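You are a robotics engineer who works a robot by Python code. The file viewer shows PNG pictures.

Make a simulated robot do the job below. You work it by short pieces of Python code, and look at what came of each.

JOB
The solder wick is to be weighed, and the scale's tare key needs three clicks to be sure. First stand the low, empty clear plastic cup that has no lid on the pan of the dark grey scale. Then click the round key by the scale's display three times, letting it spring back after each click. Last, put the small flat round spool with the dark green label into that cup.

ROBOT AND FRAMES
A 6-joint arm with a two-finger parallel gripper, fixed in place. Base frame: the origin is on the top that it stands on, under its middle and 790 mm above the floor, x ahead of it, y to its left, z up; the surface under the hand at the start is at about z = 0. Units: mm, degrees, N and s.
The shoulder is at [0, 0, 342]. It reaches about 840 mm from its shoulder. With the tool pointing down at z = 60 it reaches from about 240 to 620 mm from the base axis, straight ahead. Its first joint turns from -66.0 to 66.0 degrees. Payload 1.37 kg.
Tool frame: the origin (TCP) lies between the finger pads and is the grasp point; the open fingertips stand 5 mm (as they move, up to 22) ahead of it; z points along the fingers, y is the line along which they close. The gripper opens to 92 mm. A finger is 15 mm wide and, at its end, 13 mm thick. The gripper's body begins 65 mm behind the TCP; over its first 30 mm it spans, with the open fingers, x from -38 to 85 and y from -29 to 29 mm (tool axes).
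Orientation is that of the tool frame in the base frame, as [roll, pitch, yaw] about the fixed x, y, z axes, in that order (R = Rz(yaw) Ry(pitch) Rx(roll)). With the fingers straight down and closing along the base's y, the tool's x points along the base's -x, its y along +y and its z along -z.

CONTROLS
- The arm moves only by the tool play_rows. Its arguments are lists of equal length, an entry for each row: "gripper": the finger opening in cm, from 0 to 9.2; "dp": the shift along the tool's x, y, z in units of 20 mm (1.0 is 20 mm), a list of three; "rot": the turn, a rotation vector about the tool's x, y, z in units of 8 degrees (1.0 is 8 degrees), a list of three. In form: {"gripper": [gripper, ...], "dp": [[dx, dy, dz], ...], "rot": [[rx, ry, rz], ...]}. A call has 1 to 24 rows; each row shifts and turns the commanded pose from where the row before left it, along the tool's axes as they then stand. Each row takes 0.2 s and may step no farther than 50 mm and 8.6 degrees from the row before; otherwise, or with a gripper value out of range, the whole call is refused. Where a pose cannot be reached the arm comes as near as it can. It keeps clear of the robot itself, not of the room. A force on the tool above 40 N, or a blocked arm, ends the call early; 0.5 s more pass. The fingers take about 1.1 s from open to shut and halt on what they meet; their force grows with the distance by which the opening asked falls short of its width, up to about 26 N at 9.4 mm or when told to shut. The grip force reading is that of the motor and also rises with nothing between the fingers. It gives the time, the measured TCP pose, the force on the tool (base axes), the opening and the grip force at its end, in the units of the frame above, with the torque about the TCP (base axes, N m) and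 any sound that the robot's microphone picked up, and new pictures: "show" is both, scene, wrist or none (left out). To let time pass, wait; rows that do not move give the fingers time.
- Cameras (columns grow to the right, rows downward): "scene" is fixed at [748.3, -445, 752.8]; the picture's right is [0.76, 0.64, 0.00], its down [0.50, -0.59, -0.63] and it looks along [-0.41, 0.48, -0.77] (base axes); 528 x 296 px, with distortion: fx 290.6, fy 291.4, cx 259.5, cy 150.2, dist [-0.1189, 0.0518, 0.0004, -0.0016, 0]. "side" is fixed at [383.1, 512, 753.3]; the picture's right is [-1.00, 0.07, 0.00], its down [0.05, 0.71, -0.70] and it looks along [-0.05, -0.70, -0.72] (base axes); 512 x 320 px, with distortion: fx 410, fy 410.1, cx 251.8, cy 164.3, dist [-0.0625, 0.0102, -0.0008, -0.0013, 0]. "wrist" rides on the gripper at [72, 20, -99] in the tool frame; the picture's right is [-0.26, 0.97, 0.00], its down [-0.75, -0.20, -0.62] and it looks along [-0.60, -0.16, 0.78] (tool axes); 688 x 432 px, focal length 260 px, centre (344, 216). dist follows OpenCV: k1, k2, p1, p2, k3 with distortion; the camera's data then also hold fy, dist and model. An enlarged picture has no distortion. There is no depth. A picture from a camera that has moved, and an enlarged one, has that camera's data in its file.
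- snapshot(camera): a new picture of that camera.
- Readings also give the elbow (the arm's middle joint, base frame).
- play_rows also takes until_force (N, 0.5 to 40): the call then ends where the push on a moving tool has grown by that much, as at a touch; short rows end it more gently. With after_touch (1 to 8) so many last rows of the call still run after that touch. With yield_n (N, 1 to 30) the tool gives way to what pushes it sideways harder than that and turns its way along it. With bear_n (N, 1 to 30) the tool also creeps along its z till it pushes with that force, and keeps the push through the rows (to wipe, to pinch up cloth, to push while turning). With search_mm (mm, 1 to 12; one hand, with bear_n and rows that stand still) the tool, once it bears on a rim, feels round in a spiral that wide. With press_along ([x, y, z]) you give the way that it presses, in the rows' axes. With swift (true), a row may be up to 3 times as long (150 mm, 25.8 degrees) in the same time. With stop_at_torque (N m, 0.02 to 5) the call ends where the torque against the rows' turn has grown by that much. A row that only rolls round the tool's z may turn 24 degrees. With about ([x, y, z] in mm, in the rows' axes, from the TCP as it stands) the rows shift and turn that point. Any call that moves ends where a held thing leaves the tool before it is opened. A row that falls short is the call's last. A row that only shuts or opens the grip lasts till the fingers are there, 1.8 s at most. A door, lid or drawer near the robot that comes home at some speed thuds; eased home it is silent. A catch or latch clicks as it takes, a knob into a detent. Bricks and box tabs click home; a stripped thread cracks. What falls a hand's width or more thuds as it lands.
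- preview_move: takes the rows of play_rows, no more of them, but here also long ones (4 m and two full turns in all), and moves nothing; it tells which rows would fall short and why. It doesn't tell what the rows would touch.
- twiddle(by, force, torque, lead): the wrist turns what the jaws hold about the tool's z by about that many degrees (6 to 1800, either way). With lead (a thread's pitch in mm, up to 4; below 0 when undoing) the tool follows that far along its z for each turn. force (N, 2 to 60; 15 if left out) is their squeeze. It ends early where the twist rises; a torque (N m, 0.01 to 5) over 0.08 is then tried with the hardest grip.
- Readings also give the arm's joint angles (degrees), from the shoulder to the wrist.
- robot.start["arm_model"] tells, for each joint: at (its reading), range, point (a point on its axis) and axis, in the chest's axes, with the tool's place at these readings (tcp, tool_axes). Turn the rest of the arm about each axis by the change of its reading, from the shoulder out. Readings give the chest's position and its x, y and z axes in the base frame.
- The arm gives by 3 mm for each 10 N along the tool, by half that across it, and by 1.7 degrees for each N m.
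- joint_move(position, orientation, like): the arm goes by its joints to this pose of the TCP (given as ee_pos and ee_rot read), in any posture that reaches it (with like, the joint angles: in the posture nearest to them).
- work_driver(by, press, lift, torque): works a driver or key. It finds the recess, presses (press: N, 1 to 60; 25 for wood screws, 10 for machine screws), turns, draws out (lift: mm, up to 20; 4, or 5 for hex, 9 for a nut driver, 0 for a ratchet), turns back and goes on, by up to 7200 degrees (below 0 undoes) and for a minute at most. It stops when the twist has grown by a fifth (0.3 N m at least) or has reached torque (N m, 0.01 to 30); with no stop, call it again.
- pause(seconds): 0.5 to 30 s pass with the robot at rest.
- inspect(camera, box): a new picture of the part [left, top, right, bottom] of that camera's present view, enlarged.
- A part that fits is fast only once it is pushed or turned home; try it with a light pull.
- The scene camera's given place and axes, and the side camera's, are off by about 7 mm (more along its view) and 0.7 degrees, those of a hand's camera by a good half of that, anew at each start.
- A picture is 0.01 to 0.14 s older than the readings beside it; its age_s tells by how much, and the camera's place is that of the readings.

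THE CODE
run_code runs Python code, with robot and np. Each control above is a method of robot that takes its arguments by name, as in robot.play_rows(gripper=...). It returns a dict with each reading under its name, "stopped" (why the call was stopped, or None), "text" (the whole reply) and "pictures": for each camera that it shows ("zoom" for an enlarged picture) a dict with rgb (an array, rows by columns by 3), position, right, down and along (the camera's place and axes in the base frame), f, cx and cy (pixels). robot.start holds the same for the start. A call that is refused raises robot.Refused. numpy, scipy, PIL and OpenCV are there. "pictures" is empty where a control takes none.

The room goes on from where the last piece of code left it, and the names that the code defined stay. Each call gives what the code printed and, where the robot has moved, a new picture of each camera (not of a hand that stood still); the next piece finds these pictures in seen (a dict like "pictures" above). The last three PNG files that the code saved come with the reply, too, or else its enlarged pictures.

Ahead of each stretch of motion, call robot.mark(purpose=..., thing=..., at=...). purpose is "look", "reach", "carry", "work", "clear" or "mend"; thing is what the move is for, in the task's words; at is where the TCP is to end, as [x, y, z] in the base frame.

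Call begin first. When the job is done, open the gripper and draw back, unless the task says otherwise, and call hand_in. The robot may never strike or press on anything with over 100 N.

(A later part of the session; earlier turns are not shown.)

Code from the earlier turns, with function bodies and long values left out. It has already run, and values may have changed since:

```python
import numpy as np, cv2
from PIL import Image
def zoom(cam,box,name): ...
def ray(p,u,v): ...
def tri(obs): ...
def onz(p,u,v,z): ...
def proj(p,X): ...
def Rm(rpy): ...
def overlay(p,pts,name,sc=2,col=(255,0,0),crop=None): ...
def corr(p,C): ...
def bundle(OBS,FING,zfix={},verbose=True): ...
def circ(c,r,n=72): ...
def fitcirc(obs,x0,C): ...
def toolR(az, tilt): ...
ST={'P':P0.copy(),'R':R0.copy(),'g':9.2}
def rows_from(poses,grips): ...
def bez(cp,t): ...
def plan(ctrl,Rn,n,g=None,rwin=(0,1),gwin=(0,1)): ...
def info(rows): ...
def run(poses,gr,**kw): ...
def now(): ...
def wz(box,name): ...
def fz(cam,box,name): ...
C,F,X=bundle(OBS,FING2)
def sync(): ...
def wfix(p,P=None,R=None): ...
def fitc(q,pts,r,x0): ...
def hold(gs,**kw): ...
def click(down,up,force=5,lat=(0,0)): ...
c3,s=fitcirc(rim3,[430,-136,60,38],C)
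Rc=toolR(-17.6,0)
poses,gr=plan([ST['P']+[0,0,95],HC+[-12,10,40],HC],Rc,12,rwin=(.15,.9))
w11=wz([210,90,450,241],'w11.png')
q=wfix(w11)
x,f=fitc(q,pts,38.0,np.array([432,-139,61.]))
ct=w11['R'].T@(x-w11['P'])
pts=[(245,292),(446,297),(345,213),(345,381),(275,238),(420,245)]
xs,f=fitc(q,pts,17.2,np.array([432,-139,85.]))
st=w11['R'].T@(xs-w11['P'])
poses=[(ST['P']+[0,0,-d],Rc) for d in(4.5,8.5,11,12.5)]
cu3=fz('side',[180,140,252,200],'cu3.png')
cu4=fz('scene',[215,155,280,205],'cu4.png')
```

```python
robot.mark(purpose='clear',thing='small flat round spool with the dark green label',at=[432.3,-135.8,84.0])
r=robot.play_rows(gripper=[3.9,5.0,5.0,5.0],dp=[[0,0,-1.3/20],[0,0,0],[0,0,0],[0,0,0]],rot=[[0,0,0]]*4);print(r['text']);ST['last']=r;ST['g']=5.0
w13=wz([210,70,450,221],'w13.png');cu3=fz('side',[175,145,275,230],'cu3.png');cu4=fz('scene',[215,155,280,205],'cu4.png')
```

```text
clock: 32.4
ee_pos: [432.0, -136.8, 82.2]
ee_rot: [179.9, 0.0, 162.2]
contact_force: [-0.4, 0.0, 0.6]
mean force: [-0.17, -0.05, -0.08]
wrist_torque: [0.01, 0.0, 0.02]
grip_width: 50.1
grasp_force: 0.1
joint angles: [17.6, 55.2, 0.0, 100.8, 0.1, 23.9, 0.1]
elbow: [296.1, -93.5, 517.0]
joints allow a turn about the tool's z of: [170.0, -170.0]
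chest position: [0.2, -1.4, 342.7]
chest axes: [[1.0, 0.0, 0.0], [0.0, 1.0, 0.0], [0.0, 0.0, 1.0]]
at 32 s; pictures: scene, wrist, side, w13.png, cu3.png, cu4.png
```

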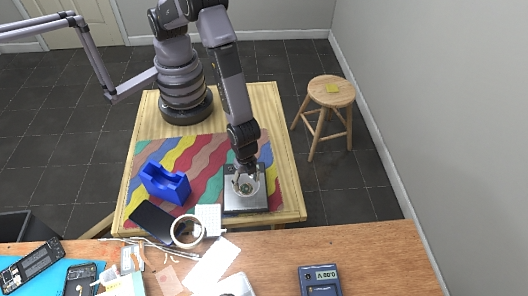

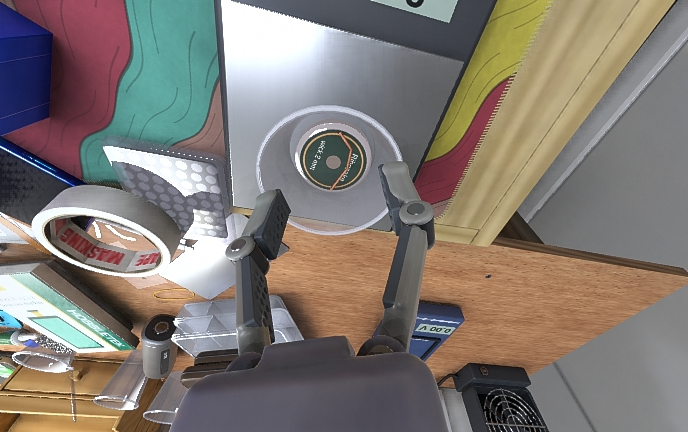

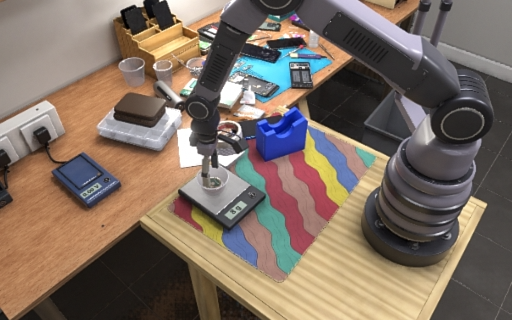

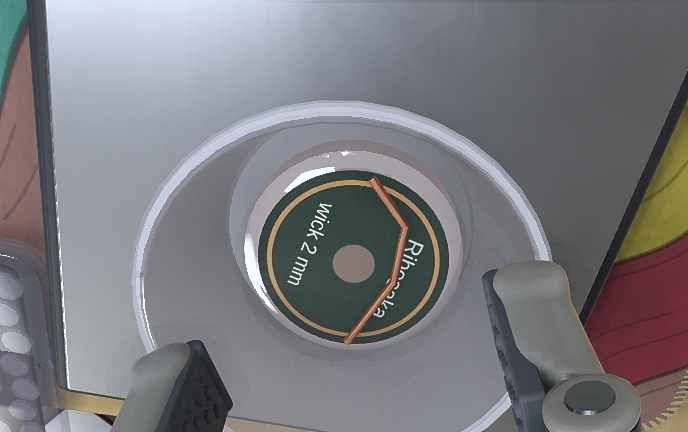

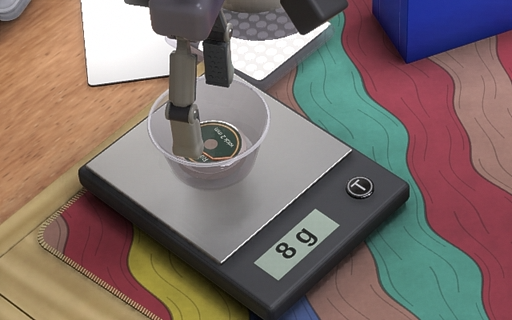

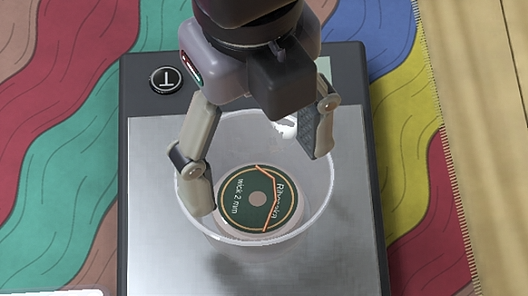

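```python
sync();END=ST['P']+[-35,11,125]
poses,gr=plan([ST['P']+[0,0,70],END],Rc,7,g=9.2,gwin=(2/7,1))
robot.mark(purpose='clear',thing='cup with the spool on the scale',at=[float(a) for a in END])
r=run(poses,gr)
f1=fz('side',[165,145,285,235],'f1.png');f2=fz('scene',[100,120,360,296],'f2.png')
a=robot.start['pictures']['scene']['rgb'];b=robot.snapshot(camera='scene')['pictures']['scene']['rgb']
c=robot.start['pictures']['side']['rgb'];d=robot.snapshot(camera='side')['pictures']['side']['rgb']
df=lambda a,b:np.clip(np.abs(a.astype(int)-b.astype(int))*3,0,255).astype(np.uint8)
Image.fromarray(np.vstack([df(a,b)[:,:512],df(c,d)])).save('f3.png')
```

```text
rows 7 max step 25.7 max turn 0.0
clock: 34.3
ee_pos: [397.1, -125.1, 207.2]
ee_rot: [179.9, 0.4, 162.3]
contact_force: [0.0, 0.4, -0.1]
wrist_torque: [-0.02, -0.02, 0.0]
grip_width: 91.8
grasp_force: 0.1
joint angles: [17.5, 35.3, 0.0, 110.4, 0.1, 34.0, 0.2]
elbow: [221.3, -70.9, 616.4]
joints allow a turn about the tool's z of: [170.0, -170.0]
chest position: [0.2, -1.4, 342.7]
chest axes: [[1.0, 0.0, 0.0], [0.0, 1.0, 0.0], [0.0, 0.0, 1.0]]
err [0.1 0.7 0. ]
at 34 s; pictures: scene, wrist, side, f1.png, f2.png, f3.png
```

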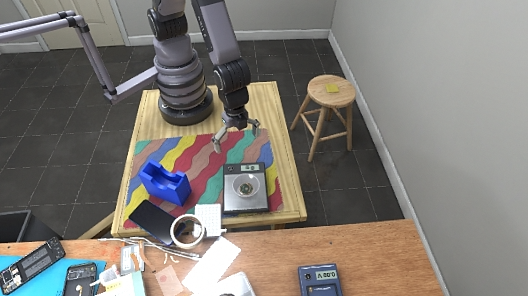

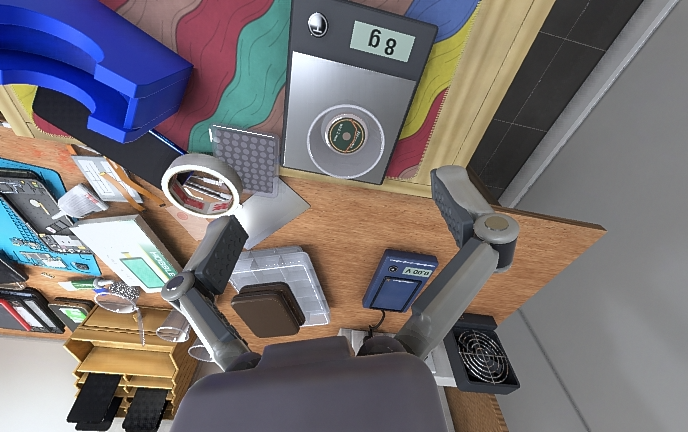

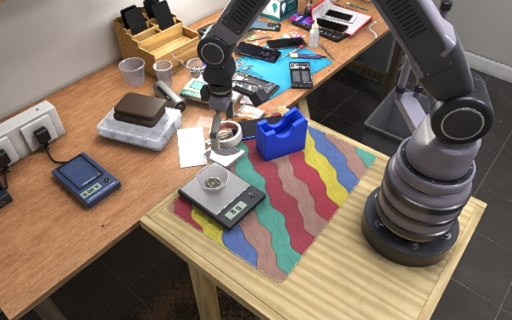

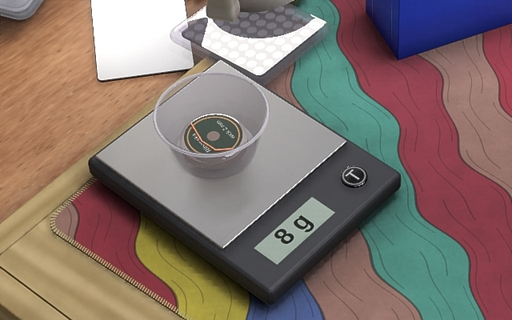

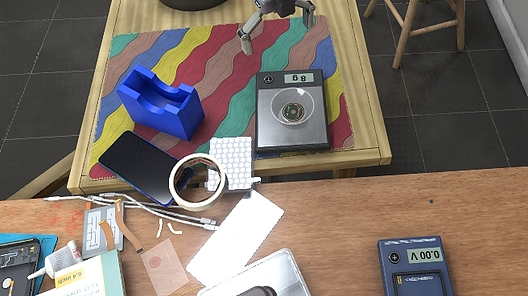

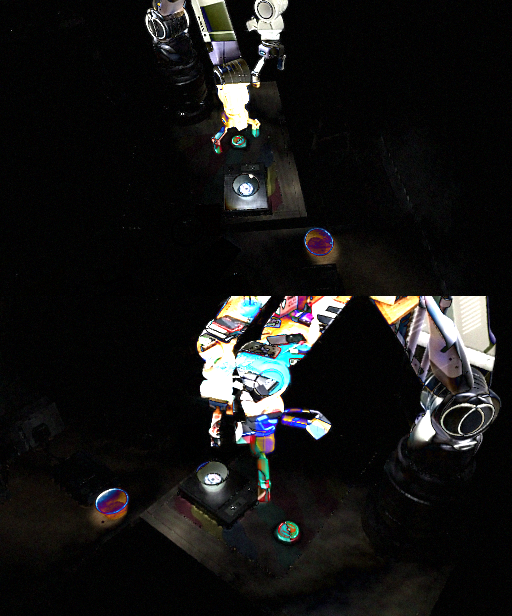

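Request:
hand_in()

```text
Handed in.
```

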